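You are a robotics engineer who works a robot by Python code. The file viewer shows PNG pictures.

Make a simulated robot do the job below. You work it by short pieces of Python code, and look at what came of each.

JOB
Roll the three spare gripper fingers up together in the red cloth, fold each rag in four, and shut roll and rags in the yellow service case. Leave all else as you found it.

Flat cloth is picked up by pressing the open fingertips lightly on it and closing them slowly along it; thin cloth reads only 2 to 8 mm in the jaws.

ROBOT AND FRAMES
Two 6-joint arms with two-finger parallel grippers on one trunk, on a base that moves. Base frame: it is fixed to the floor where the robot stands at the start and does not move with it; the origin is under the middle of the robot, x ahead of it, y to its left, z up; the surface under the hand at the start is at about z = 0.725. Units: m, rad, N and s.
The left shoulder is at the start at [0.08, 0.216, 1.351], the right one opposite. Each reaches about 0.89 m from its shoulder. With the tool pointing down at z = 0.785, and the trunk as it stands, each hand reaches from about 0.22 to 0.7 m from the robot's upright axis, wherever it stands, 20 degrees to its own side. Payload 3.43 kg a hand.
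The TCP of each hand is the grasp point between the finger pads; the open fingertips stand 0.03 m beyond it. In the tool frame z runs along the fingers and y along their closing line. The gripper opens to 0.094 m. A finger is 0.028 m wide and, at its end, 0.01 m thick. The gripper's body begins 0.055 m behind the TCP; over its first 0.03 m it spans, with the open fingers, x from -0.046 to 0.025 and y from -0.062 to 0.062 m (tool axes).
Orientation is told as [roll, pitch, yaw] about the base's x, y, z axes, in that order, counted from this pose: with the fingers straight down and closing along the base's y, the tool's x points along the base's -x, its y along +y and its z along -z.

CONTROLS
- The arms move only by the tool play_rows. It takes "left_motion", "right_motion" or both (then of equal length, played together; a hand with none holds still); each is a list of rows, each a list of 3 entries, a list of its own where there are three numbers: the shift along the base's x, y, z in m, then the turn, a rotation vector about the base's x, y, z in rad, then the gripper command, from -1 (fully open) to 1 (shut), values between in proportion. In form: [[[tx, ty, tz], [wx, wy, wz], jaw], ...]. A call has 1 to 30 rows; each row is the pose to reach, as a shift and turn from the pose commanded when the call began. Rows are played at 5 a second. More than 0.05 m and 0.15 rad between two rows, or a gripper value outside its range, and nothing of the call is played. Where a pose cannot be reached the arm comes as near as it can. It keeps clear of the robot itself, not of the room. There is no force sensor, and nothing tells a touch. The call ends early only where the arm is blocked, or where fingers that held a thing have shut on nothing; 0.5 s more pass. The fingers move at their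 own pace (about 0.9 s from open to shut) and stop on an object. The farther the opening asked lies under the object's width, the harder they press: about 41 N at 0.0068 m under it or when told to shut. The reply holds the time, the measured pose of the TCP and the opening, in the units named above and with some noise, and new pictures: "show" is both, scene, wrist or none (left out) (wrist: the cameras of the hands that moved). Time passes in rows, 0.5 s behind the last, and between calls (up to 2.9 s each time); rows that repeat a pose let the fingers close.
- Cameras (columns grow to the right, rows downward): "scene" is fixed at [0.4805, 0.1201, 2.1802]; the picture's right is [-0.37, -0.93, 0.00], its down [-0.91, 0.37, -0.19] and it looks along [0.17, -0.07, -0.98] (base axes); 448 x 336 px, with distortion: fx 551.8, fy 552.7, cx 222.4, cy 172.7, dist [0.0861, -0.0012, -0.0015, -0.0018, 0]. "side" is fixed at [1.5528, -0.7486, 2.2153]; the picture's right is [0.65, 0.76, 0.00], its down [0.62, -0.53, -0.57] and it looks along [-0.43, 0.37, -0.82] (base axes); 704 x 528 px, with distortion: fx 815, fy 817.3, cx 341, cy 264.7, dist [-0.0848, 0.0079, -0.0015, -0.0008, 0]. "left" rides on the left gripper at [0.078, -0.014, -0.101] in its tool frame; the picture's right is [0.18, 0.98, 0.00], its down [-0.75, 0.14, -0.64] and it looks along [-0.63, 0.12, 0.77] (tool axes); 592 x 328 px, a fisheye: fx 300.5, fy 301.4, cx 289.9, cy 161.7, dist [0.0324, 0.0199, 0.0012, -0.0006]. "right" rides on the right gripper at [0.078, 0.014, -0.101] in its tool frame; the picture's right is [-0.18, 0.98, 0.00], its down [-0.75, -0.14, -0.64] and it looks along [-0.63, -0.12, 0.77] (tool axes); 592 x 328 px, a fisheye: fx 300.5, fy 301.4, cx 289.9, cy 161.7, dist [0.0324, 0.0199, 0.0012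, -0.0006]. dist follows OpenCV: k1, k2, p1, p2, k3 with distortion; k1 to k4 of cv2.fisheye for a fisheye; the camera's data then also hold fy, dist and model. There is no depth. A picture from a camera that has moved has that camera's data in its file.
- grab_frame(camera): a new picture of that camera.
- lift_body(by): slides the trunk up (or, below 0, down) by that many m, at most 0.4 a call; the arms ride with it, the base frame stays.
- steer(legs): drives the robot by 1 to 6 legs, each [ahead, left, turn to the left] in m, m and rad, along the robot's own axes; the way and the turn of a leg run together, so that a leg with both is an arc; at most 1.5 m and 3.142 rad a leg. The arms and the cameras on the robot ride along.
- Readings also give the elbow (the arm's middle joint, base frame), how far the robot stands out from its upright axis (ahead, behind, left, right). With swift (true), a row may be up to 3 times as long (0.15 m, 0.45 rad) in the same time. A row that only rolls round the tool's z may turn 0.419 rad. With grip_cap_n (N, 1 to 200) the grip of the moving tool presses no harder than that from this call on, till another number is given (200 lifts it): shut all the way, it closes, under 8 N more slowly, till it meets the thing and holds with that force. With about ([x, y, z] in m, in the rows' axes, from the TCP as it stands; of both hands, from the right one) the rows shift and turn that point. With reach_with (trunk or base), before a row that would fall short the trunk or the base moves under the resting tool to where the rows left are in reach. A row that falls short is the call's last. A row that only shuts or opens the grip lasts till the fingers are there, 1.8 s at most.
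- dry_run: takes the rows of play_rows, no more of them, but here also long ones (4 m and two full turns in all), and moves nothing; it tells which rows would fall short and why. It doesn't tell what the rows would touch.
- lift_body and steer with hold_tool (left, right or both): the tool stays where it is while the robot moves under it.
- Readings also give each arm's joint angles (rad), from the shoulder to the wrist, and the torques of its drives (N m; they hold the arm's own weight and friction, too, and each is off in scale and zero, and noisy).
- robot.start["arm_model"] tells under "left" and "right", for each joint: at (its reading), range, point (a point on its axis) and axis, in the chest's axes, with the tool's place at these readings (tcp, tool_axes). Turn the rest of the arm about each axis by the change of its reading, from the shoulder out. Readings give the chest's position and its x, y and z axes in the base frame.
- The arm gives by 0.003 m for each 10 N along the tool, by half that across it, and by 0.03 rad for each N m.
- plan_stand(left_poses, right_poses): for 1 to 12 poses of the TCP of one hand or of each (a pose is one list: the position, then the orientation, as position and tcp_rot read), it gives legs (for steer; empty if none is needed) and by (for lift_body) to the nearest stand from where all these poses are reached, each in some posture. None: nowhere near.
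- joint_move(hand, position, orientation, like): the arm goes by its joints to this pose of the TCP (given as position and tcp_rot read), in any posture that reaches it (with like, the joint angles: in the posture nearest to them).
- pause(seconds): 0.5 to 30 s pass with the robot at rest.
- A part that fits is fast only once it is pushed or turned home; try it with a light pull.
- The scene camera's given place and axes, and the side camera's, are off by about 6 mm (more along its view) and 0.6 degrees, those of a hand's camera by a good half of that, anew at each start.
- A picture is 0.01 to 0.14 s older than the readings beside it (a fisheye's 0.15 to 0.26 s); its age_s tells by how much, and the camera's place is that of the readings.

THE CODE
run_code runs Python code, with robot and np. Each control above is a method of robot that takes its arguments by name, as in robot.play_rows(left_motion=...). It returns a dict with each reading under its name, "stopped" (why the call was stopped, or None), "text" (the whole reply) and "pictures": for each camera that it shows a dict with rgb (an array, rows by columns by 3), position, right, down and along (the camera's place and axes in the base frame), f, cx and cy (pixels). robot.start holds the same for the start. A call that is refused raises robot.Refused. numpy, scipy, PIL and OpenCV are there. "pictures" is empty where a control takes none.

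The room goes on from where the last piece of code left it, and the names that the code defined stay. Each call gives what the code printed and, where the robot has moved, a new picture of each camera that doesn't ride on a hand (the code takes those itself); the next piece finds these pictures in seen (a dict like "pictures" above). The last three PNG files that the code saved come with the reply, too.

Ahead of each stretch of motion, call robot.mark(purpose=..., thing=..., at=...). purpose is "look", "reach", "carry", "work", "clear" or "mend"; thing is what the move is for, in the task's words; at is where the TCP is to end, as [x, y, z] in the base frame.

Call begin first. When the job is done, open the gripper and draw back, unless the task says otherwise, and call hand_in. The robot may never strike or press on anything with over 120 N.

Request:
begin()

```text
The code runs in /workdir/runs/start0.
t: 0.0
left_position: [0.4872, 0.2068, 0.8938]
left_tcp_rot: [0.0, 0.0, 0.0]
left_width: 0.094
left_joint angles: [-0.021, 0.185, 0.0, 1.813, 0.0, -1.998, 0.021]
left_joint torques: [0.04, 11.37, -0.2, 6.84, -0.06, -0.08, 0.01]
left_elbow: [0.183, 0.2129, 1.001]
right_position: [0.4164, -0.1972, 0.8771]
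right_tcp_rot: [0.0, 0.0, 0.0]
right_width: 0.094
right_joint angles: [-0.054, -0.016, 0.0, 2.004, 0.0, -1.986, 0.054]
right_joint torques: [0.24, 7.11, 0.66, 6.54, -0.16, -0.04, -0.1]
right_elbow: [0.111, -0.214, 0.988]
trunk travel left (down, up): [-0.682, 0.158]
robot x, y, heading: [-0.0009, 0.0023, 0.003]
stands out: [0.53, 0.33, 0.3, 0.3]
chest position: [0.0003, -0.0, 1.3504]
chest axes: [[1.0, 0.0, -0.0002], [0.0, 1.0, 0.0], [0.0002, 0.0, 1.0]]
at 0 s; pictures: scene, side
```

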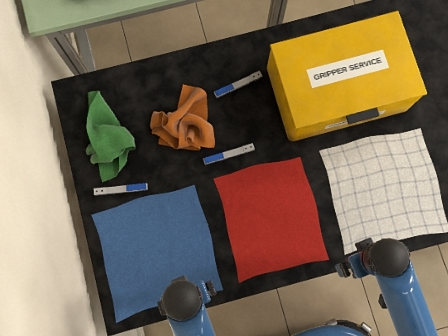

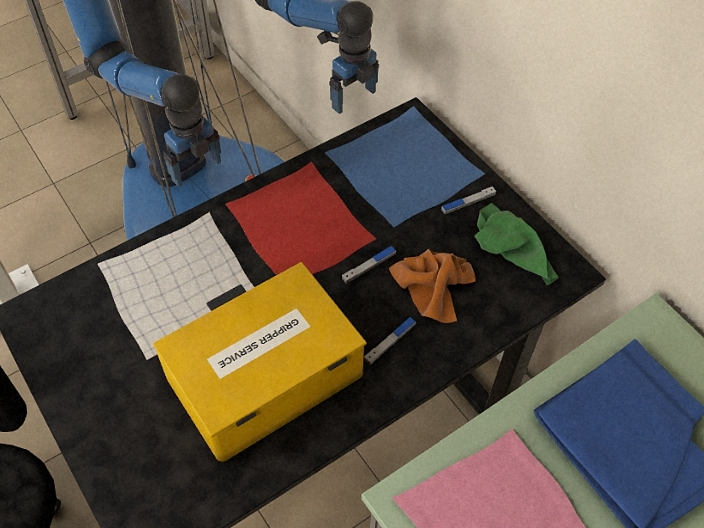

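```python
import numpy as np, cv2
from PIL import Image
print(robot.start.keys())
print({k:(v if k not in('pictures',) else None) for k,v in robot.start.items() if k not in ('text',)})
for k,p in robot.start['pictures'].items():
    print(k,{a:b for a,b in p.items() if a!='rgb'})
def save(rgb,name,s=1):
    im=Image.fromarray(np.asarray(rgb).astype(np.uint8))
    if s!=1: im=im.resize((int(im.width*s),int(im.height*s)),Image.LANCZOS)
    im.save(name)
P={}
for c in ['scene','side','left','right']:
    r=robot.grab_frame(camera=c)
    P[c]=r['pictures'][c]
    print(c,{a:b for a,b in P[c].items() if a!='rgb'})
save(P['scene']['rgb'],'scene.png',3)
save(P['left']['rgb'],'left.png',2)
save(P['right']['rgb'],'right.png',2)
```

```text
dict_keys(['stopped', 'text', 't', 'left_position', 'left_tcp_rot', 'left_width', 'left_joint angles', 'left_joint torques', 'left_elbow', 'right_position', 'right_tcp_rot', 'right_width', 'right_joint angles', 'right_joint torques', 'right_elbow', 'trunk travel left (down, up)', 'robot x, y, heading', 'stands out', 'chest position', 'chest axes', 'pictures', 'arm_model'])
{'stopped': None, 't': 0.0, 'left_position': [0.4872, 0.2068, 0.8938], 'left_tcp_rot': [0.0, 0.0, 0.0], 'left_width': 0.094, 'left_joint angles': [-0.021, 0.185, 0.0, 1.813, 0.0, -1.998, 0.021], 'left_joint torques': [0.04, 11.37, -0.2, 6.84, -0.06, -0.08, 0.01], 'left_elbow': [0.183, 0.2129, 1.001], 'right_position': [0.4164, -0.1972, 0.8771], 'right_tcp_rot': [0.0, 0.0, 0.0], 'right_width': 0.094, 'right_joint angles': [-0.054, -0.016, 0.0, 2.004, 0.0, -1.986, 0.054], 'right_joint torques': [0.24, 7.11, 0.66, 6.54, -0.16, -0.04, -0.1], 'right_elbow': [0.111, -0.214, 0.988], 'trunk travel left (down, up)': [-0.682, 0.158], 'robot x, y, heading': [-0.0009, 0.0023, 0.003], 'stands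 out': [0.53, 0.33, 0.3, 0.3], 'chest position': [0.0003, -0.0, 1.3504], 'chest axes': [[1.0, 0.0, -0.0002], [0.0, 1.0, 0.0], [0.0002, 0.0, 1.0]], 'pictures': None, 'arm_model': {'left': {'at': [-0.02164, 0.18466, 0.0, 1.81375, 0.0, -1.99875, 0.02129], 'range': [[-1.8675, 1.8675], [-1.15192, 2.16421], [0.0, 0.0], [0.03491, 2.56563], [-2.86234, 2.86234], [-2.00713, 2.00713], [-3.00197, 3.00197]], 'point': [[0.0797, 0.2156, 0.1021], [0.0797, 0.2156, 0.0002], [0.0997, 0.2152, -0.1067], [0.1827, 0.2134, -0.3492], [0.2905, 0.2111, -0.3408], [0.4869, 0.2068, -0.2512], [0.4869, 0.2068, -0.3212]], 'axis': [[-0.0002, 0.0, 1.0], [-0.0216, -0.9998, 0.0], [0.0, 0.0, 0.0], [-0.0216, -0.9998, 0.0], [-0.9097, 0.0196, -0.4148], [-0.0216, -0.9998, 0.0], [0.0003, 0.0, 1.0]], 'slides': [False, False, False, False, False, False, False], 'tcp': [0.4869, 0.2068, -0.4562], 'tool_axes': [[-1.0, 0.0002, 0.0003], [0.0002, 1.0, 0.0], [-0.0003, 0.0, -1.0]]}, 'right': {'at': [-0.0548, -0.01623, 0.0, 2.00399, 0.0, -1.98688, 0.05428], 'range': [[-1.8675, 1.8675], [-1.15192, 2.16421], [0.0, 0.0], [0.03491, 2.56563], [-2.86234, 2.86234], [-2.00713, 2.00713], [-3.00197, 3.00197]], 'point': [[0.0797, -0.2156, 0.1021], [0.0797, -0.2156, 0.0002], [0.078, -0.2157, -0.1085], [0.1109, -0.2139, -0.3628], [0.2187, -0.208, -0.3554], [0.4158, -0.1972, -0.2679], [0.4159, -0.1972, -0.3379]], 'axis': [[0.0002, 0.0, -1.0], [0.0547, -0.9985, 0.0], [0.0, 0.0, 0.0], [0.0547, -0.9985, 0.0], [0.9128, 0.05, 0.4053], [0.0547, -0.9985, 0.0], [0.0012, 0.0, -1.0]], 'slides': [False, False, False, False, False, False, False], 'tcp': [0.416, -0.1972, -0.4729], 'tool_axes': [[-1.0, -0.0005, -0.0012], [-0.0005, 1.0, 0.0], [0.0012, 0.0, -1.0]]}}}
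scene {'position': array([0.4805, 0.1201, 2.1802]), 'right': array([-0.3728, -0.9279,  0.    ]), 'down': array([-0.9113,  0.3662, -0.1883]), 'along': array([ 0.1748, -0.0702, -0.9821]), 'f': 551.8, 'cx': 222.4, 'cy': 172.7, 'fy': 552.7, 'dist': array([ 0.0861, -0.0012, -0.0015, -0.0018,  0.    ]), 'model': 'radial', 'age_s': 0.041}
right {'position': array([ 0.3386, -0.1826,  0.9782]), 'right': array([ 1.843e-01,  9.829e-01, -3.000e-04]), 'down': array([ 0.7529, -0.141 ,  0.6428]), 'along': array([ 0.6318, -0.1186, -0.766 ]), 'f': 300.5, 'cx': 289.9, 'cy': 161.7, 'fy': 301.4, 'dist': array([ 0.0324,  0.0199,  0.0012, -0.0006]), 'model': 'fisheye', 'age_s': 0.202}
left {'position': array([0.4097, 0.1925, 0.9945]), 'right': array([-1.832e-01,  9.830e-01, -4.000e-04]), 'down': array([0.7541, 0.1408, 0.6415]), 'along': array([ 0.6307,  0.1172, -0.7671]), 'f': 300.5, 'cx': 289.9, 'cy': 161.7, 'fy': 301.4, 'dist': array([ 0.0324,  0.0199,  0.0012, -0.0006]), 'model': 'fisheye', 'age_s': 0.198}
side {'position': array([ 1.5528, -0.7486,  2.2153]), 'right': array([0.6516, 0.7585, 0.    ]), 'down': array([ 0.6227, -0.5349, -0.5711]), 'along': array([-0.4332,  0.3721, -0.8209]), 'f': 815.0, 'cx': 341.0, 'cy': 264.7, 'fy': 817.3, 'dist': array([-0.0848,  0.0079, -0.0015, -0.0008,  0.    ]), 'model': 'radial', 'age_s': 0.02}
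scene {'position': array([0.4805, 0.1201, 2.1802]), 'right': array([-0.3728, -0.9279,  0.    ]), 'down': array([-0.9113,  0.3662, -0.1883]), 'along': array([ 0.1748, -0.0702, -0.9821]), 'f': 551.8, 'cx': 222.4, 'cy': 172.7, 'fy': 552.7, 'dist': array([ 0.0861, -0.0012, -0.0015, -0.0018,  0.    ]), 'model': 'radial', 'age_s': 0.041}
side {'position': array([ 1.5528, -0.7486,  2.2153]), 'right': array([0.6516, 0.7585, 0.    ]), 'down': array([ 0.6227, -0.5349, -0.5711]), 'along': array([-0.4332,  0.3721, -0.8209]), 'f': 815.0, 'cx': 341.0, 'cy': 264.7, 'fy': 817.3, 'dist': array([-0.0848,  0.0079, -0.0015, -0.0008,  0.    ]), 'model': 'radial', 'age_s': 0.02}
left {'position': array([0.4097, 0.1925, 0.9945]), 'right': array([-1.832e-01,  9.830e-01, -4.000e-04]), 'down': array([0.7541, 0.1408, 0.6415]), 'along': array([ 0.6307,  0.1172, -0.7671]), 'f': 300.5, 'cx': 289.9, 'cy': 161.7, 'fy': 301.4, 'dist': array([ 0.0324,  0.0199,  0.0012, -0.0006]), 'model': 'fisheye', 'age_s': 0.198}
right {'position': array([ 0.3386, -0.1826,  0.9782]), 'right': array([ 1.843e-01,  9.829e-01, -3.000e-04]), 'down': array([ 0.7529, -0.141 ,  0.6428]), 'along': array([ 0.6318, -0.1186, -0.766 ]), 'f': 300.5, 'cx': 289.9, 'cy': 161.7, 'fy': 301.4, 'dist': array([ 0.0324,  0.0199,  0.0012, -0.0006]), 'model': 'fisheye', 'age_s': 0.202}
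at 0 s; pictures: scene.png, left.png, right.png
```

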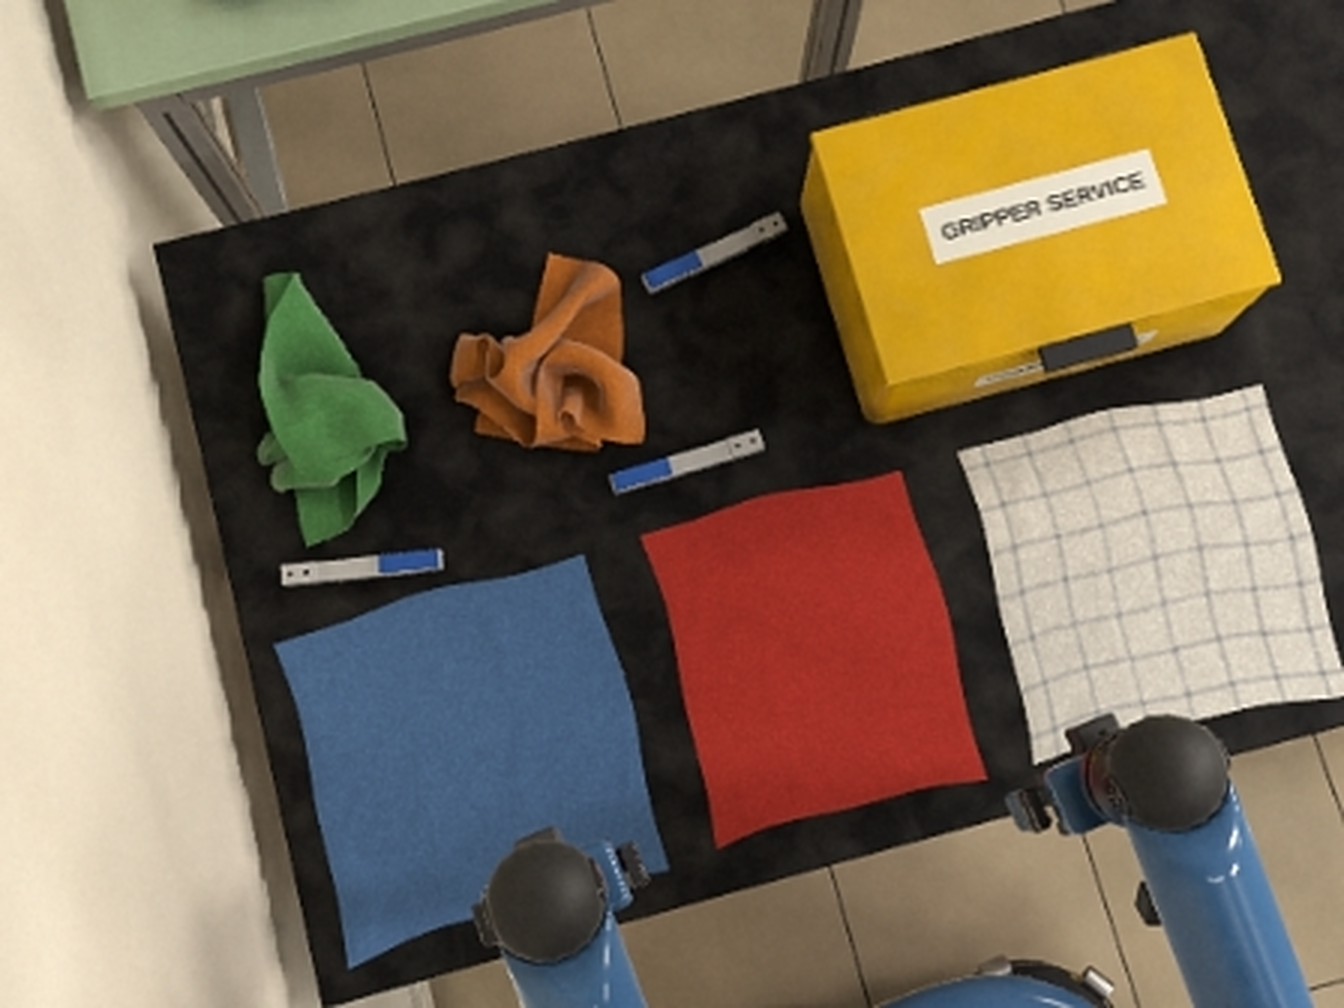

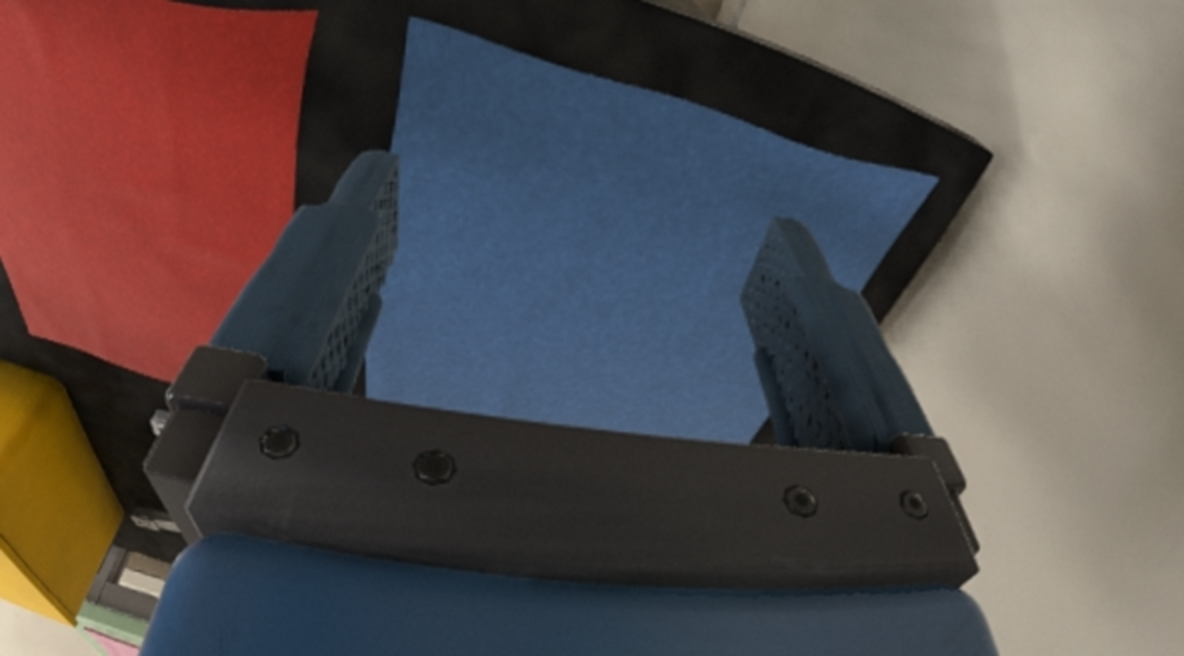

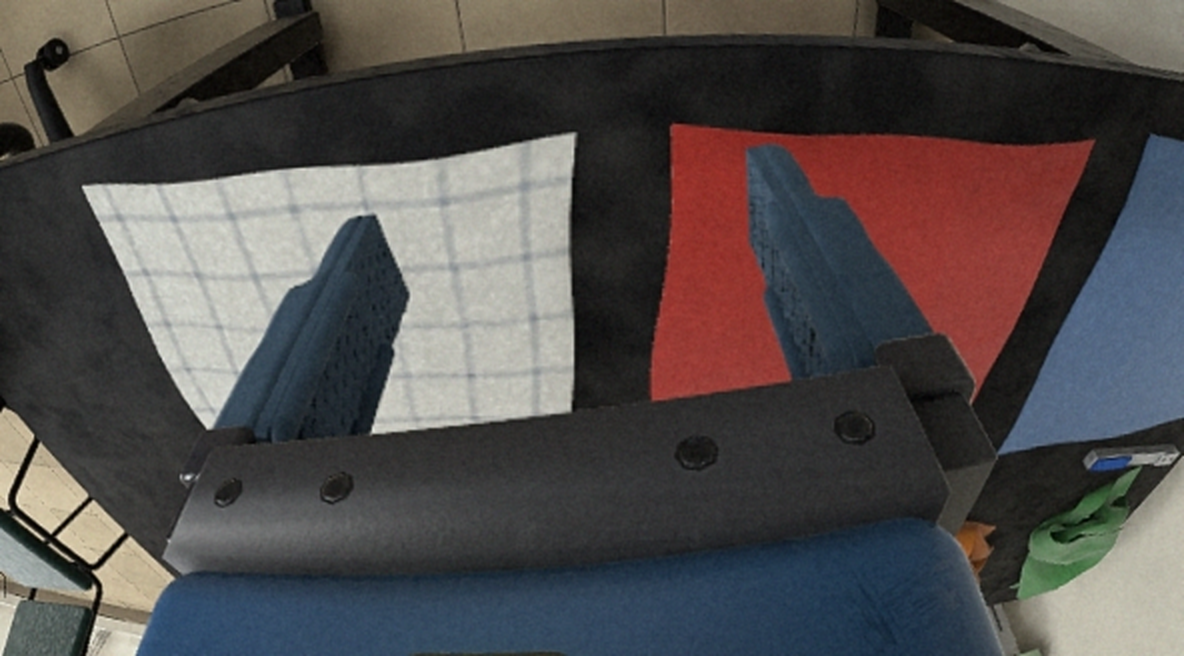

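```python
def ray(p,u,v):
    K=np.array([[p['f'],0,p['cx']],[0,p['fy'],p['cy']],[0,0,1.]])
    pt=np.array([[[u,v]]],float)
    if p['model']=='fisheye':
        n=cv2.fisheye.undistortPoints(pt,K,np.array(p['dist'],float))[0,0]
    else:
        n=cv2.undistortPoints(pt,K,np.array(p['dist'],float))[0,0]
    d=n[0]*np.array(p['right'])+n[1]*np.array(p['down'])+np.array(p['along'])
    return np.array(p['position']),d/np.linalg.norm(d)
def onz(p,u,v,z=0.725):
    o,d=ray(p,u,v); return o+d*(z-o[2])/d[2]
def proj(p,X):
    X=np.atleast_2d(np.array(X,float))-np.array(p['position'])
    R=np.array([p['right'],p['down'],p['along']]); C=X@R.T
    K=np.array([[p['f'],0,p['cx']],[0,p['fy'],p['cy']],[0,0,1.]])
    if p['model']=='fisheye':
        r=np.hypot(C[:,0],C[:,1]); th=np.arctan2(r,C[:,2]); k=p['dist']
        td=th*(1+k[0]*th**2+k[1]*th**4+k[2]*th**6+k[3]*th**8)
        s=td/np.maximum(r,1e-9)
        return np.c_[p['f']*C[:,0]*s+p['cx'],p['fy']*C[:,1]*s+p['cy']]
    uv,_=cv2.projectPoints(C.reshape(-1,1,3),np.zeros(3),np.zeros(3),K,np.array(p['dist'],float))
    return uv.reshape(-1,2)
def tri(obs):
    A=np.zeros((3,3));b=np.zeros(3);L=[]
    for p,u,v in obs:
        o,d=ray(p,u,v);M=np.eye(3)-np.outer(d,d);A+=M;b+=M@o;L.append((o,M))
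    X=np.linalg.solve(A,b)
    return X,[round(float(np.linalg.norm(M@(X-o))),4) for o,M in L]
def ortho(p,x0,x1,y0,y1,z=0.725,res=0.001,grid=0.05,name=None,interp=cv2.INTER_CUBIC):
    # up = +x, left = +y
    xs=np.arange(x1,x0,-res);ys=np.arange(y1,y0,-res)
    XX,YY=np.meshgrid(xs,ys,indexing='ij')
    uv=proj(p,np.c_[XX.ravel(),YY.ravel(),np.full(XX.size,z)]).astype(np.float32)
    im=cv2.remap(np.asarray(p['rgb']).astype(np.uint8),uv[:,0].reshape(XX.shape),uv[:,1].reshape(XX.shape),interp)
    im=np.ascontiguousarray(im)
    if grid:
        ov=im.copy()
        for x in np.arange(np.ceil(x0/grid)*grid,x1,grid):
            r=int(round((x1-x)/res));cv2.line(ov,(0,r),(im.shape[1],r),(255,255,255),1)
        for y in np.arange(np.ceil(y0/grid)*grid,y1,grid):
            c=int(round((y1-y)/res));cv2.line(ov,(c,0),(c,im.shape[0]),(255,255,255),1)
        im=cv2.addWeighted(ov,0.25,im,0.75,0)
        for x in np.arange(np.ceil(x0/grid)*grid,x1,grid):
            r=int(round((x1-x)/res));cv2.putText(im,'%.2f'%x,(2,r-2),0,0.4,(0,255,255),1)
        for y in np.arange(np.ceil(y0/grid)*grid,y1,grid):
            c=int(round((y1-y)/res));cv2.putText(im,'%.2f'%y,(c+2,12),0,0.4,(0,255,255),1)
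    if name: Image.fromarray(im).save(name)
    return im
def crop(p,u0,v0,u1,v1,s,name):
    im=Image.fromarray(np.asarray(p['rgb']).astype(np.uint8)).crop((u0,v0,u1,v1))
    im=im.resize((int(im.width*s),int(im.height*s)),Image.BICUBIC); im.save(name)
def avg(cam,n=8):
    ps=[robot.grab_frame(camera=cam)['pictures'][cam] for i in range(n)]
    p=dict(ps[-1]);p['rgb']=np.mean([np.asarray(q['rgb']).astype(float) for q in ps],0).round().astype(np.uint8);return p
S0=avg('scene');D0=avg('side')
ortho(S0,0.25,1.1,-0.65,0.6,name='o1.png')
save(D0['rgb'],'side.png',2)
crop(S0,300,90,420,150,10,'lab.png')
```

```text
at 0 s; pictures: o1.png, side.png, lab.png
```

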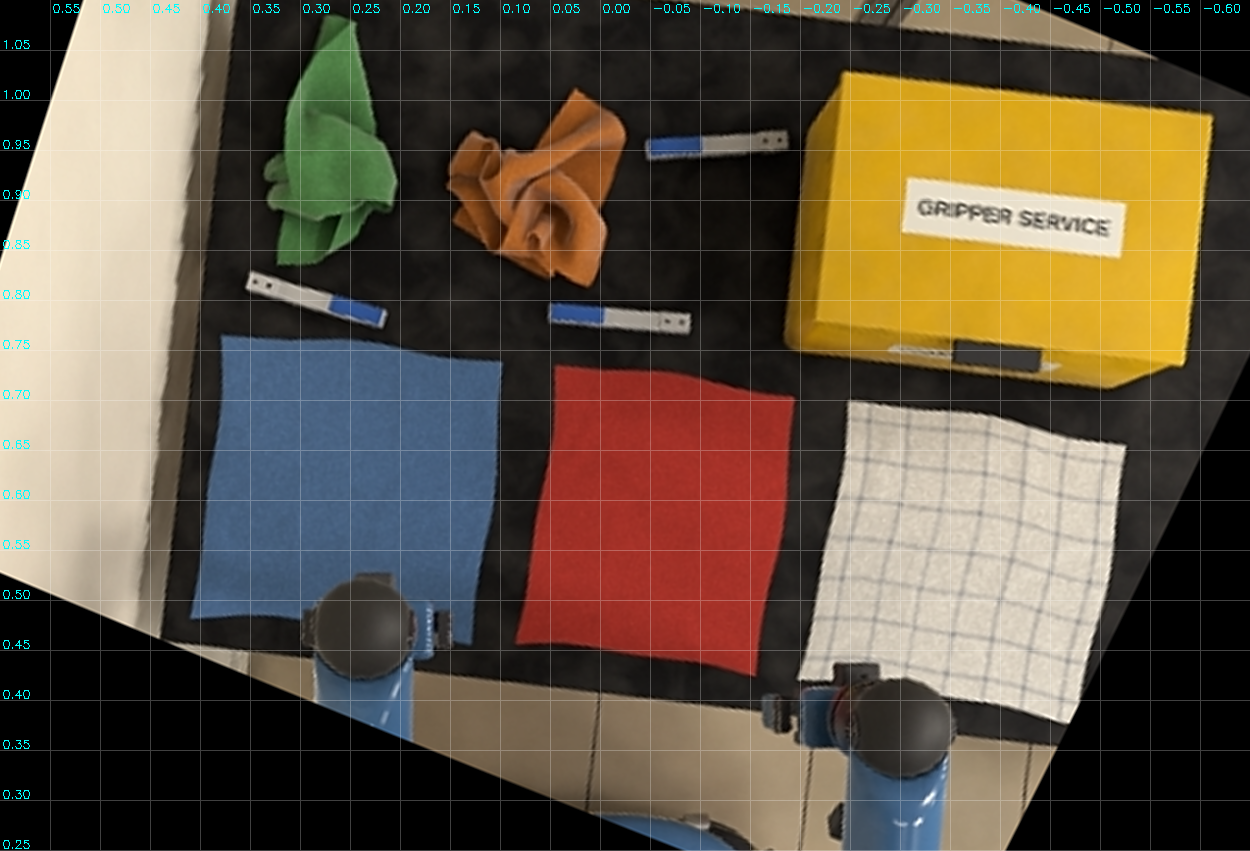

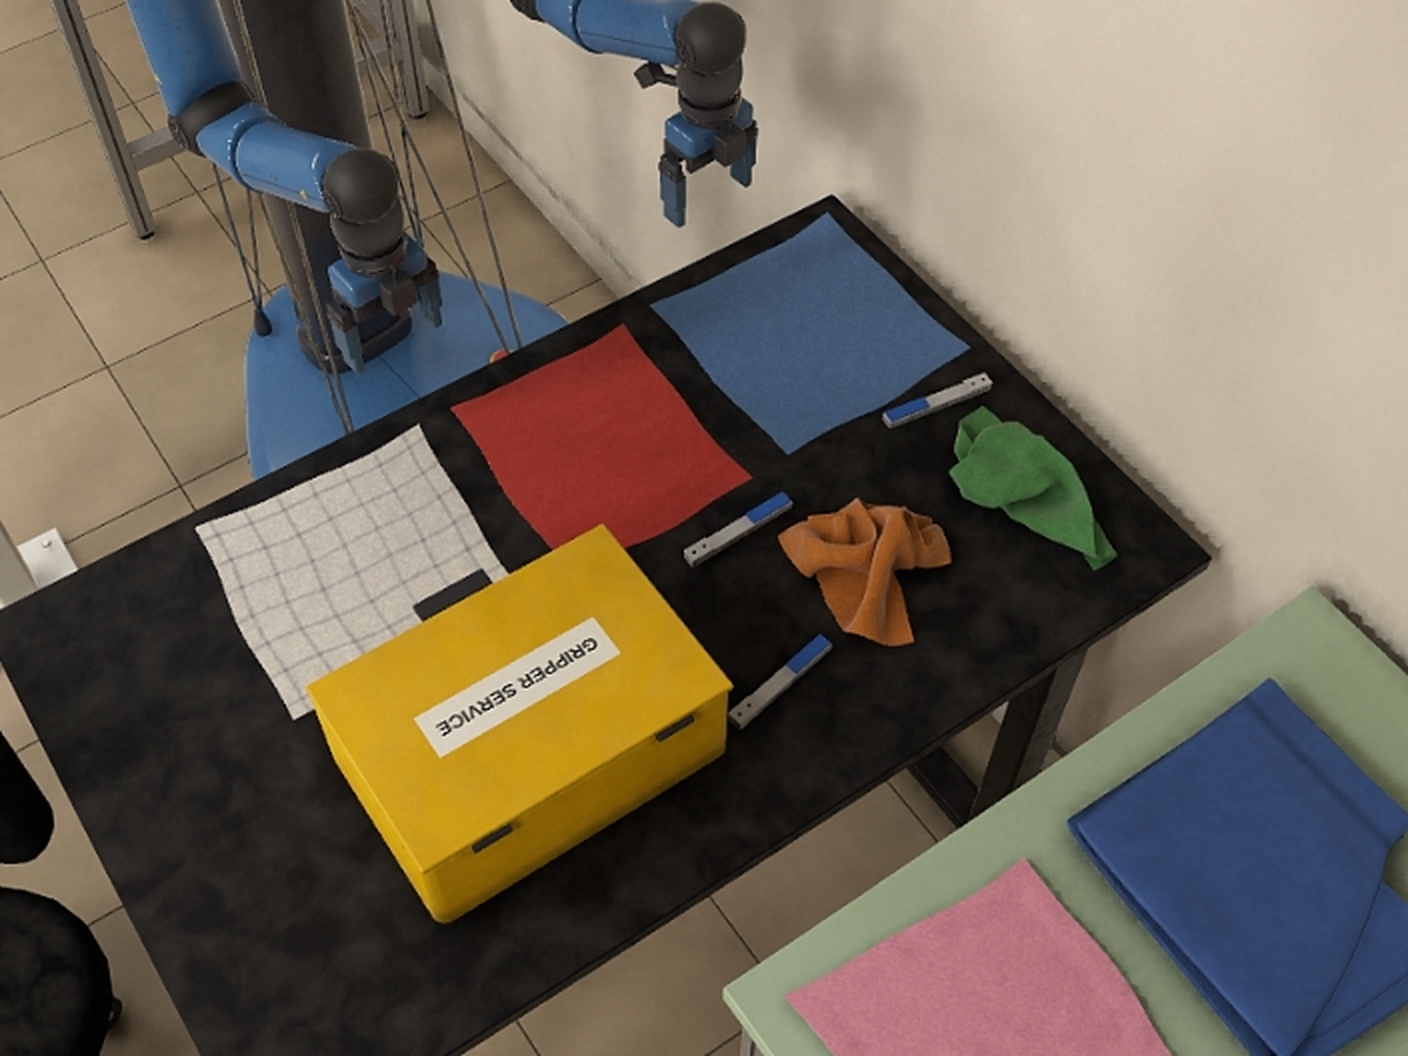

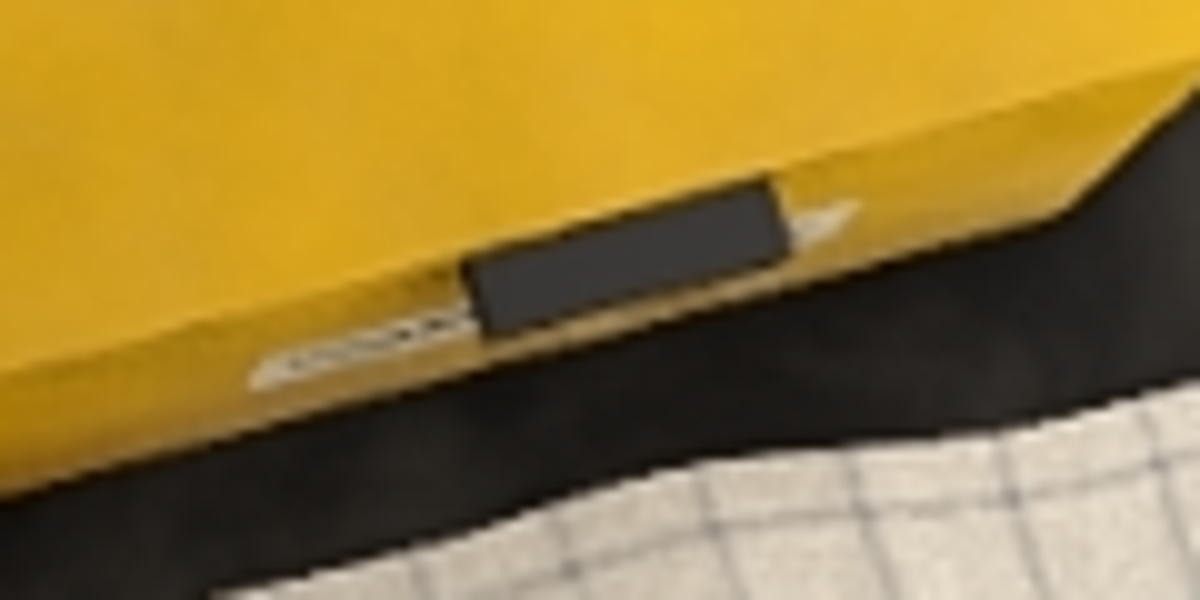

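```python
L0=avg('left',4);R0=avg('right',4)
def zoom(p,pts,half=12,s=10,name='z.png',cols=5):
    tiles=[]
    rgb=np.asarray(p['rgb']).astype(np.uint8)
    for (u,v) in pts:
        u=int(round(u));v=int(round(v))
        M=np.array([[1/s,0,u-half-0.5+0.5/s],[0,1/s,v-half-0.5+0.5/s]])
        t=cv2.warpAffine(rgb,M,((2*half+1)*s,(2*half+1)*s),flags=cv2.INTER_CUBIC|cv2.WARP_INVERSE_MAP)
        c=int((half+0.5)*s)
        cv2.drawMarker(t,(c,c),(0,255,255),cv2.MARKER_CROSS,8,1)
        cv2.putText(t,'%d,%d'%(u,v),(3,14),0,0.5,(0,255,255),1)
        t[-1]=255;t[:,-1]=255
        tiles.append(t)
    while len(tiles)%cols: tiles.append(np.zeros_like(tiles[0]))
    Image.fromarray(np.vstack([np.hstack(tiles[i:i+cols]) for i in range(0,len(tiles),cols)])).save(name)
def c3(u,v): return (u/3-0.33,v/3-0.33)
def c2(u,v): return (u/2-0.25,v/2-0.25)
pts={
'red_nl':{'S':c3(718,849),'D':c2(625,323),'R':c2(1095,140),'L':c2(318,11)},
'red_nr':{'S':c3(988,779),'D':c2(451,409),'R':c2(671,124)},
'red_fl':{'S':c3(640,536),'D':c2(752,478)},
'red_fr':{'S':c3(902,471),'L':c2(30,334)},
'blue_nl':{'S':c3(349,969),'D':c2(828,212),'L':c2(938,177)},
'blue_nr':{'S':c3(668,871),'D':c2(650,304),'L':c2(410,16),'R':c2(1151,134)},
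'blue_fl':{'S':c3(274,645),'D':c2(970,347)},
'blue_fr':{'S':c3(584,554),'D':c2(788,453),'R':c2(1000,452)},
'chk_nl':{'S':c3(1033,765),'D':c2(419,424),'R':c2(577,132)},
'chk_nr':{'D':c2(195,527),'R':c2(82,185)},
'chk_fr':{'S':c3(1263,385),'D':c2(292,719)},
'tab_nl':{'S':c3(326,1006),'D':c2(833,195),'L':c2(993,155)},
'tab_fl':{'S':c3(153,244),'D':c2(1212,558)},
'lid_nl':{'S':c3(886,384),'D':c2(601,524)},
'lid_nr':{'S':c3(1282,282),'D':c2(306,687)},
'lid_fl':{'S':c3(811,133),'D':c2(733,685)},
'lid_fr':{'S':c3(1196,32),'D':c2(424,871)},
'tab_l':{'S':c3(1045,372),'D':c2(482,569)},
'tab_r':{'S':c3(1138,348),'D':c2(413,607)},
}
C={'S':S0,'D':D0,'L':L0,'R':R0}
for k,o in pts.items():
    X,e=tri([(C[c],*uv) for c,uv in o.items()])
    print(k,X.round(4),e,{c:onz(C[c],*uv,0.726)[:2].round(3).tolist() for c,uv in o.items()})
```

```text
red_nl [0.4705 0.0824 0.7154] [0.0149, 0.0083, 0.0052, 0.0048] {'S': [0.456, 0.084], 'D': [0.488, 0.073], 'R': [0.471, 0.076], 'L': [0.473, 0.084]}
red_nr [ 0.4376 -0.1592  0.7087] [0.0143, 0.0067, 0.0096] {'S': [0.424, -0.155], 'D': [0.459, -0.167], 'R': [0.441, -0.161]}
red_fl [0.7434 0.0471 0.6924] [0.0047, 0.0047] {'S': [0.734, 0.045], 'D': [0.764, 0.033]}
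red_fr [ 0.7073 -0.1885  0.7318] [0.0084, 0.0084] {'S': [0.702, -0.195], 'L': [0.72, -0.191]}
blue_nl [0.4918 0.4135 0.7073] [0.0102, 0.0055, 0.0082] {'S': [0.482, 0.409], 'D': [0.511, 0.394], 'L': [0.494, 0.404]}
blue_nr [0.4684 0.1275 0.7161] [0.0141, 0.0075, 0.0053, 0.0051] {'S': [0.455, 0.131], 'D': [0.484, 0.117], 'L': [0.471, 0.128], 'R': [0.469, 0.12]}
blue_fl [0.7721 0.3867 0.6945] [0.0032, 0.0032] {'S': [0.764, 0.378], 'D': [0.79, 0.366]}
blue_fr [0.7499 0.0975 0.7157] [0.01, 0.008, 0.0066] {'S': [0.738, 0.098], 'D': [0.764, 0.089], 'R': [0.746, 0.093]}
chk_nl [ 0.4335 -0.2018  0.7105] [0.0137, 0.0061, 0.0096] {'S': [0.421, -0.196], 'D': [0.452, -0.209], 'R': [0.438, -0.203]}
chk_nr [ 0.3986 -0.4856  0.7175] [0.0024, 0.0024] {'D': [0.408, -0.486], 'R': [0.395, -0.478]}
chk_fr [ 0.6606 -0.5351  0.6939] [0.006, 0.006] {'S': [0.653, -0.526], 'D': [0.684, -0.535]}
tab_nl [0.4702 0.4433 0.7046] [0.0098, 0.0063, 0.0083] {'S': [0.461, 0.437], 'D': [0.493, 0.421], 'L': [0.472, 0.432]}
tab_fl [1.169  0.3658 0.6948] [0.0047, 0.0047] {'S': [1.151, 0.357], 'D': [1.179, 0.348]}
lid_nl [ 0.7612 -0.1853  0.8352] [0.0042, 0.0042] {'S': [0.781, -0.214], 'D': [0.702, -0.137]}
lid_nr [ 0.7197 -0.5257  0.832 ] [0.007, 0.007] {'S': [0.734, -0.583], 'D': [0.662, -0.503]}
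lid_fl [ 0.9913 -0.2107  0.8366] [0.0067, 0.0067] {'S': [1.029, -0.244], 'D': [0.951, -0.162]}
lid_fr [ 0.9508 -0.5512  0.8349] [0.0083, 0.0083] {'S': [0.984, -0.613], 'D': [0.91, -0.529]}
tab_l [ 0.7224 -0.3121  0.832 ] [0.0058, 0.0058] {'S': [0.738, -0.351], 'D': [0.663, -0.274]}
tab_r [ 0.7126 -0.3922  0.831 ] [0.0064, 0.0064] {'S': [0.727, -0.438], 'D': [0.654, -0.36]}
at 0 s; pictures: none, as the robot has not moved
```

```python
for c in 'SD':
    zoom(C[c],[o[c] for k,o in pts.items() if c in o],half=9,s=12,name='z%s.png'%c,cols=6)
    print(c,[k for k,o in pts.items() if c in o])
crop(D0,150,30,400,200,5,'g.png')
```

```text
S ['red_nl', 'red_nr', 'red_fl', 'red_fr', 'blue_nl', 'blue_nr', 'blue_fl', 'blue_fr', 'chk_nl', 'chk_fr', 'tab_nl', 'tab_fl', 'lid_nl', 'lid_nr', 'lid_fl', 'lid_fr', 'tab_l', 'tab_r']
D ['red_nl', 'red_nr', 'red_fl', 'blue_nl', 'blue_nr', 'blue_fl', 'blue_fr', 'chk_nl', 'chk_nr', 'chk_fr', 'tab_nl', 'tab_fl', 'lid_nl', 'lid_nr', 'lid_fl', 'lid_fr', 'tab_l', 'tab_r']
at 0 s; pictures: zS.png, zD.png, g.png
```

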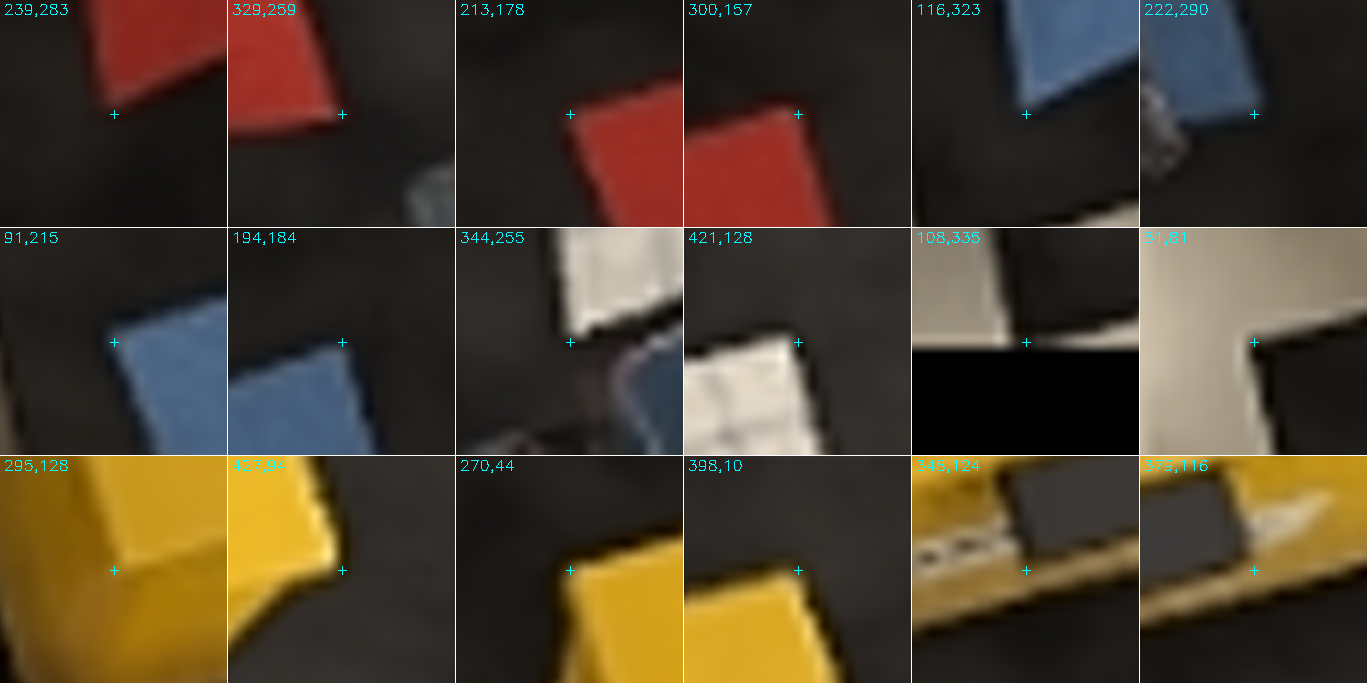

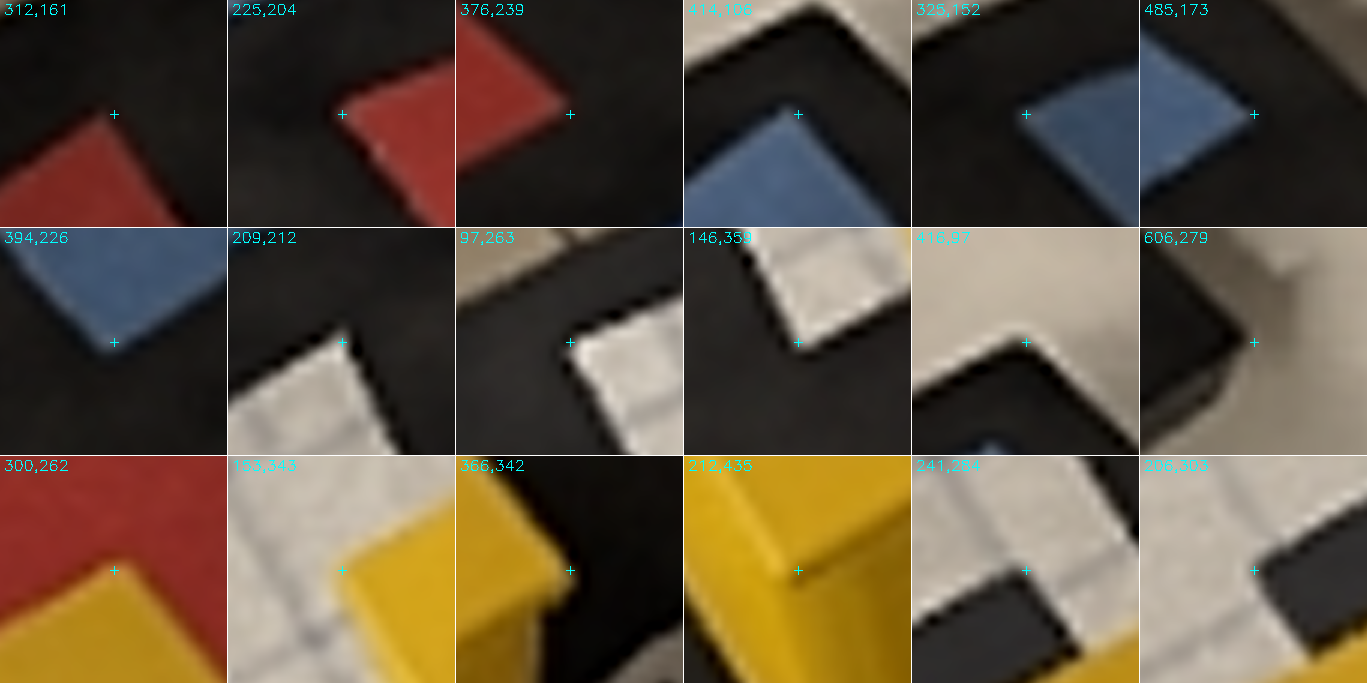

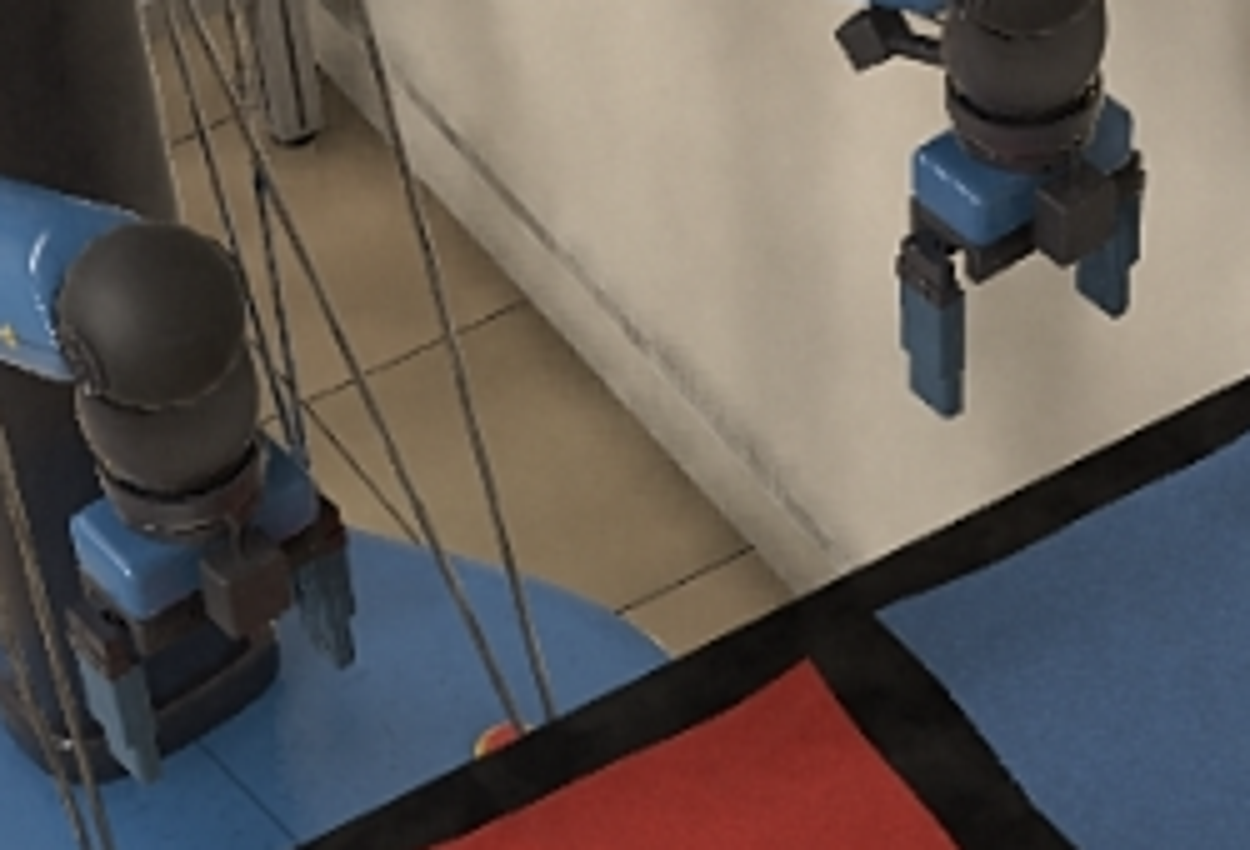

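```python
from scipy.optimize import least_squares
from scipy.spatial.transform import Rotation as Rot
def adj(p,q):
    # q: offset in the camera's own axes (pos 3, rot 3)
    R=np.array([p['right'],p['down'],p['along']]).T
    R2=R@Rot.from_rotvec(q[3:]).as_matrix()
    o=dict(p);o['position']=np.array(p['position'])+R@q[:3];o['right'],o['down'],o['along']=R2.T;return o
fix={'S':dict(red_nl=(238.6,282.7),red_nr=(329,259.3),red_fl=(212.7,178),red_fr=(300,156),blue_nl=(115.8,322.8),blue_nr=(222.7,289.8),blue_fl=(90.5,214.3),blue_fr=(194.2,183.8),chk_nl=(344,254.8),chk_fr=(420.6,127.3),tab_nl=(106.8,336),tab_fl=(50.5,81),lid_nl=(296,128),lid_nr=(426.8,94),lid_fl=(269.6,43.8),lid_fr=(398,9.8),tab_l=(348,123),tab_r=(378.8,115.3)),
'D':dict(red_nl=(311.3,160.7),red_nr=(224.5,203.8),red_fl=(376,238.3),blue_nl=(413.4,105.2),blue_nr=(324.3,152),blue_fl=(485,173),blue_fr=(393.6,227),chk_nl=(209,210.8),chk_nr=(96.5,263.3),chk_fr=(146.2,360),tab_nl=(415.8,96.8),tab_fl=(605.5,278.6),lid_nl=(300.7,261),lid_nr=(152.3,342.7),lid_fl=(366.2,341.7),lid_fr=(211.2,435.3),tab_l=(240.7,283.8),tab_r=(206,303))}
for c in fix:
    for k,uv in fix[c].items(): pts[k][c]=uv
OBS=[(k,c,C[c],uv) for k,o in pts.items() for c,uv in o.items()]
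KN=[('D',D0,(337.8,111.8),np.array([0.4872,0.2068-0.052,0.8638]),1.2),('D',D0,(371.2,91.8),np.array([0.4872,0.2068+0.052,0.8638]),1.2),
('D',D0,(177.8,184.8),np.array([0.4164,-0.1972-0.052,0.8471]),1.5),('D',D0,(217.2,162),np.array([0.4164,-0.1972+0.052,0.8471]),1.5)]
def zoff(k):
    if k[:3] in('red','blu','chk'): return 0.002
    if k in('tab_nl','tab_fl'): return 0.
    return None
def BA(ztab=(0.725,0.004)):
    names=sorted({o[0] for o in OBS});cams='SDLR'
    X0=np.array([tri([(o[2],*o[3]) for o in OBS if o[0]==k])[0] for k in names])
    def res(x):
        q={c:x[6*i:6*i+6] for i,c in enumerate(cams)};zt=x[24];X=dict(zip(names,x[25:].reshape(-1,3)));r=[]
        for c in cams:
            s=1 if c in 'SD' else .55
            r+=list(q[c][:3]/(np.array([.005,.005,.009])*s))+list(q[c][3:]/(0.008*s))
        r.append((zt-ztab[0])/ztab[1])
        for k,c,p,uv in OBS: r+=list((proj(adj(p,q[c]),X[k])[0]-uv)/(0.5 if c in 'SD' else 1.0))
        for c,p,uv,Y,s in KN: r+=list((proj(adj(p,q[c]),Y)[0]-uv)/s)
        for k in names:
            if zoff(k) is not None: r.append((X[k][2]-zt-zoff(k))/0.0007)
        return np.array(r)
    s=least_squares(res,np.r_[np.zeros(24),.725,X0.ravel()],x_scale=0.01)
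    x=s.x;cov=np.linalg.inv(s.jac.T@s.jac)
    print('cost',2*s.cost,'n',len(s.fun)-len(x),'zt',x[24].round(4),np.sqrt(cov[24,24]).round(4))
    Q={c:x[6*i:6*i+6] for i,c in enumerate(cams)}
    for c in cams: print(c,Q[c].round(4))
    return Q,dict(zip(names,x[25:].reshape(-1,3))),x[24]
Q,W,ZT=BA()
for k in W: print(k,W[k].round(4))
CN={'scene':'S','side':'D','left':'L','right':'R'}
def cam(name,n=3): return adj(avg(name,n),Q[CN[name]])
S=adj(S0,Q['S']);D=adj(D0,Q['D'])
ortho(S,0.35,1.15,-0.6,0.5,z=ZT+.002,name='o1.png');ortho(D,0.35,1.15,-0.6,0.5,z=ZT+.002,name='o2.png');
```

```text
cost 21.469888411535084 n 58 zt 0.7254 0.0019
S [-0.0014 -0.0018  0.      0.007  -0.0027 -0.0093]
D [-0.0008 -0.0034  0.002   0.0065 -0.0004 -0.002 ]
L [ 0.0008  0.0001 -0.0068  0.0005  0.001   0.0014]
R [ 0.0023 -0.0001 -0.0063 -0.0002 -0.0003  0.0022]
blue_fl [0.7742 0.3804 0.7276]
blue_fr [0.7507 0.0987 0.7274]
blue_nl [0.4908 0.4081 0.7275]
blue_nr [0.4673 0.1272 0.7276]
chk_fr [ 0.6734 -0.5274  0.7274]
chk_nl [ 0.435  -0.1992  0.7277]
chk_nr [ 0.3918 -0.4791  0.7273]
lid_fl [ 0.9931 -0.206   0.8646]
lid_fr [ 0.957  -0.5423  0.8642]
lid_nl [ 0.7656 -0.1829  0.865 ]
lid_nr [ 0.7278 -0.5176  0.861 ]
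red_fl [0.7485 0.0459 0.7274]
red_fr [ 0.7189 -0.195   0.7274]
red_nl [0.4689 0.0831 0.7275]
red_nr [ 0.4391 -0.1577  0.7272]
tab_fl [1.1639 0.3626 0.7253]
tab_l [ 0.7303 -0.308   0.863 ]
tab_nl [0.4692 0.4386 0.7252]
tab_r [ 0.7211 -0.3867  0.8608]
at 0 s; pictures: o1.png, o2.png
```

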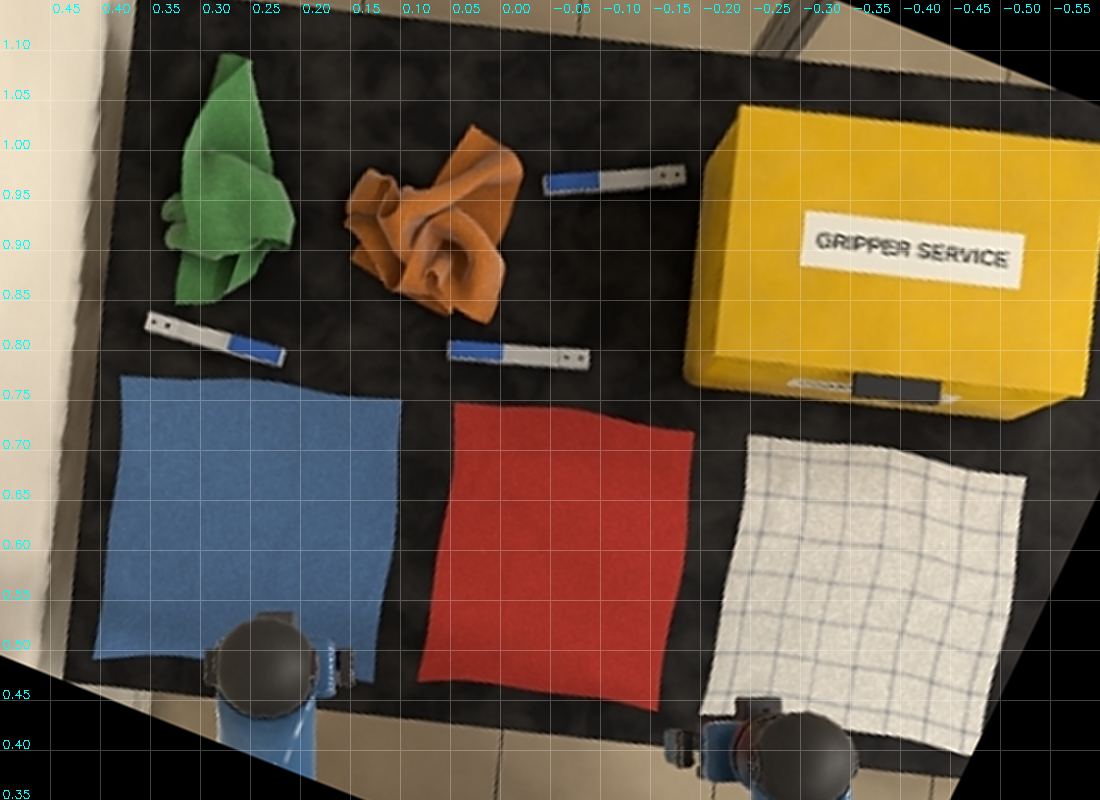

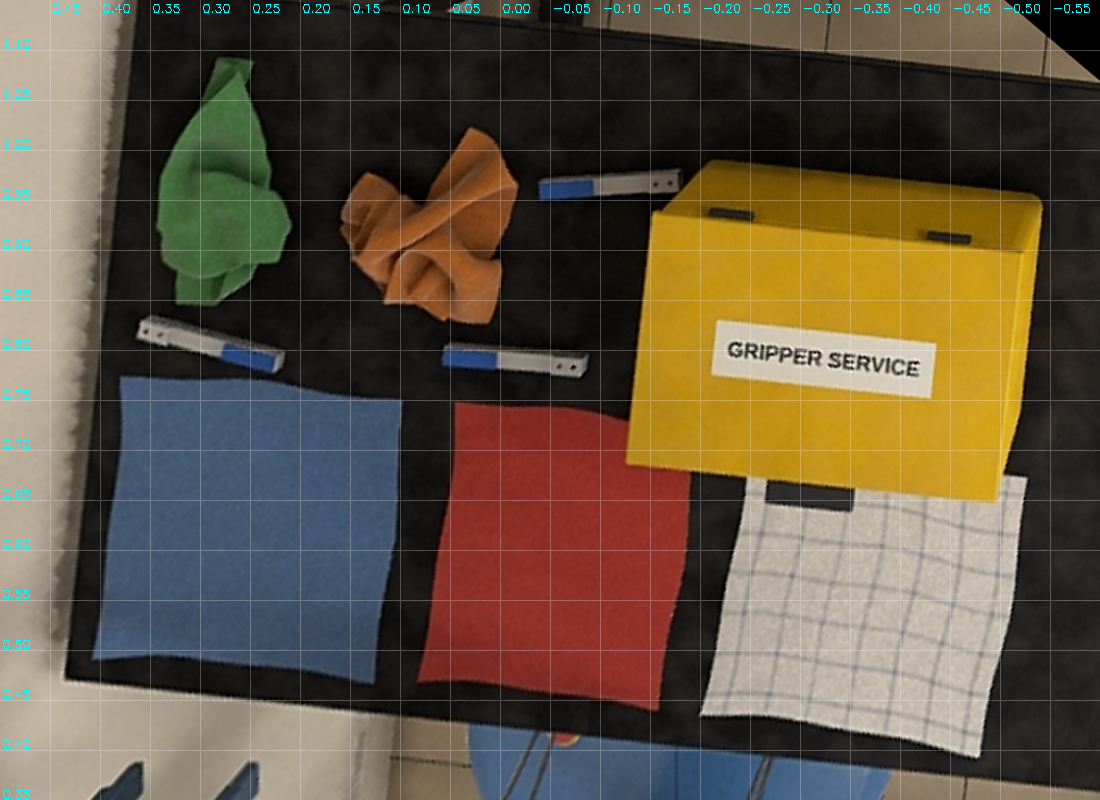

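```python
D1=adj(avg('side',16),Q['D']);S1=adj(avg('scene',16),Q['S'])
crop(D1,330,170,570,380,6,'d.png')
crop(S1,75,60,275,205,7,'s.png')
crop(R0,470,200,592,310,9,'r.png')
AM=robot.start['arm_model']
R_DOWN=np.array([[-1,0,0],[0,1,0],[0,0,-1.]])
def fk(hand,q,full=False):
    m=AM[hand];R=np.eye(3);t=np.zeros(3);Ps=[]
    for i in range(7):
        a=np.array(m['axis'][i]);p=np.array(m['point'][i])
        Ps.append(R@p+t)
        if np.linalg.norm(a)<.5: continue
        Ri=Rot.from_rotvec(a/np.linalg.norm(a)*(q[i]-m['at'][i])).as_matrix()
        t=R@(p-Ri@p)+t;R=R@Ri
    X=R@np.array(m['tcp'])+t;T=R@np.array(m['tool_axes']).T
    return (X,T,Ps) if full else (X,T)
print(fk('left',robot.start['left_joint angles']))
print(robot.start['text'])
import inspect
print([a for a in dir(robot) if not a.startswith('_')])
```

```text
(array([ 0.48713414,  0.20705573, -0.4562897 ]), array([[-1.00000005e+00, -1.49998756e-04,  3.99254244e-05],
       [-1.49999058e-04,  1.00000001e+00, -7.44620494e-06],
       [-3.99243078e-05, -7.39219344e-06, -1.00000004e+00]]))
t: 0.0
left_position: [0.4872, 0.2068, 0.8938]
left_tcp_rot: [0.0, 0.0, 0.0]
left_width: 0.094
left_joint angles: [-0.021, 0.185, 0.0, 1.813, 0.0, -1.998, 0.021]
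left_joint torques: [0.04, 11.37, -0.2, 6.84, -0.06, -0.08, 0.01]
left_elbow: [0.183, 0.2129, 1.001]
right_position: [0.4164, -0.1972, 0.8771]
right_tcp_rot: [0.0, 0.0, 0.0]
right_width: 0.094
right_joint angles: [-0.054, -0.016, 0.0, 2.004, 0.0, -1.986, 0.054]
right_joint torques: [0.24, 7.11, 0.66, 6.54, -0.16, -0.04, -0.1]
right_elbow: [0.111, -0.214, 0.988]
trunk travel left (down, up): [-0.682, 0.158]
robot x, y, heading: [-0.0009, 0.0023, 0.003]
stands out: [0.53, 0.33, 0.3, 0.3]
chest position: [0.0003, -0.0, 1.3504]
chest axes: [[1.0, 0.0, -0.0002], [0.0, 1.0, 0.0], [0.0002, 0.0, 1.0]]
['Refused', 'start']
at 0 s; pictures: d.png, s.png, r.png
```

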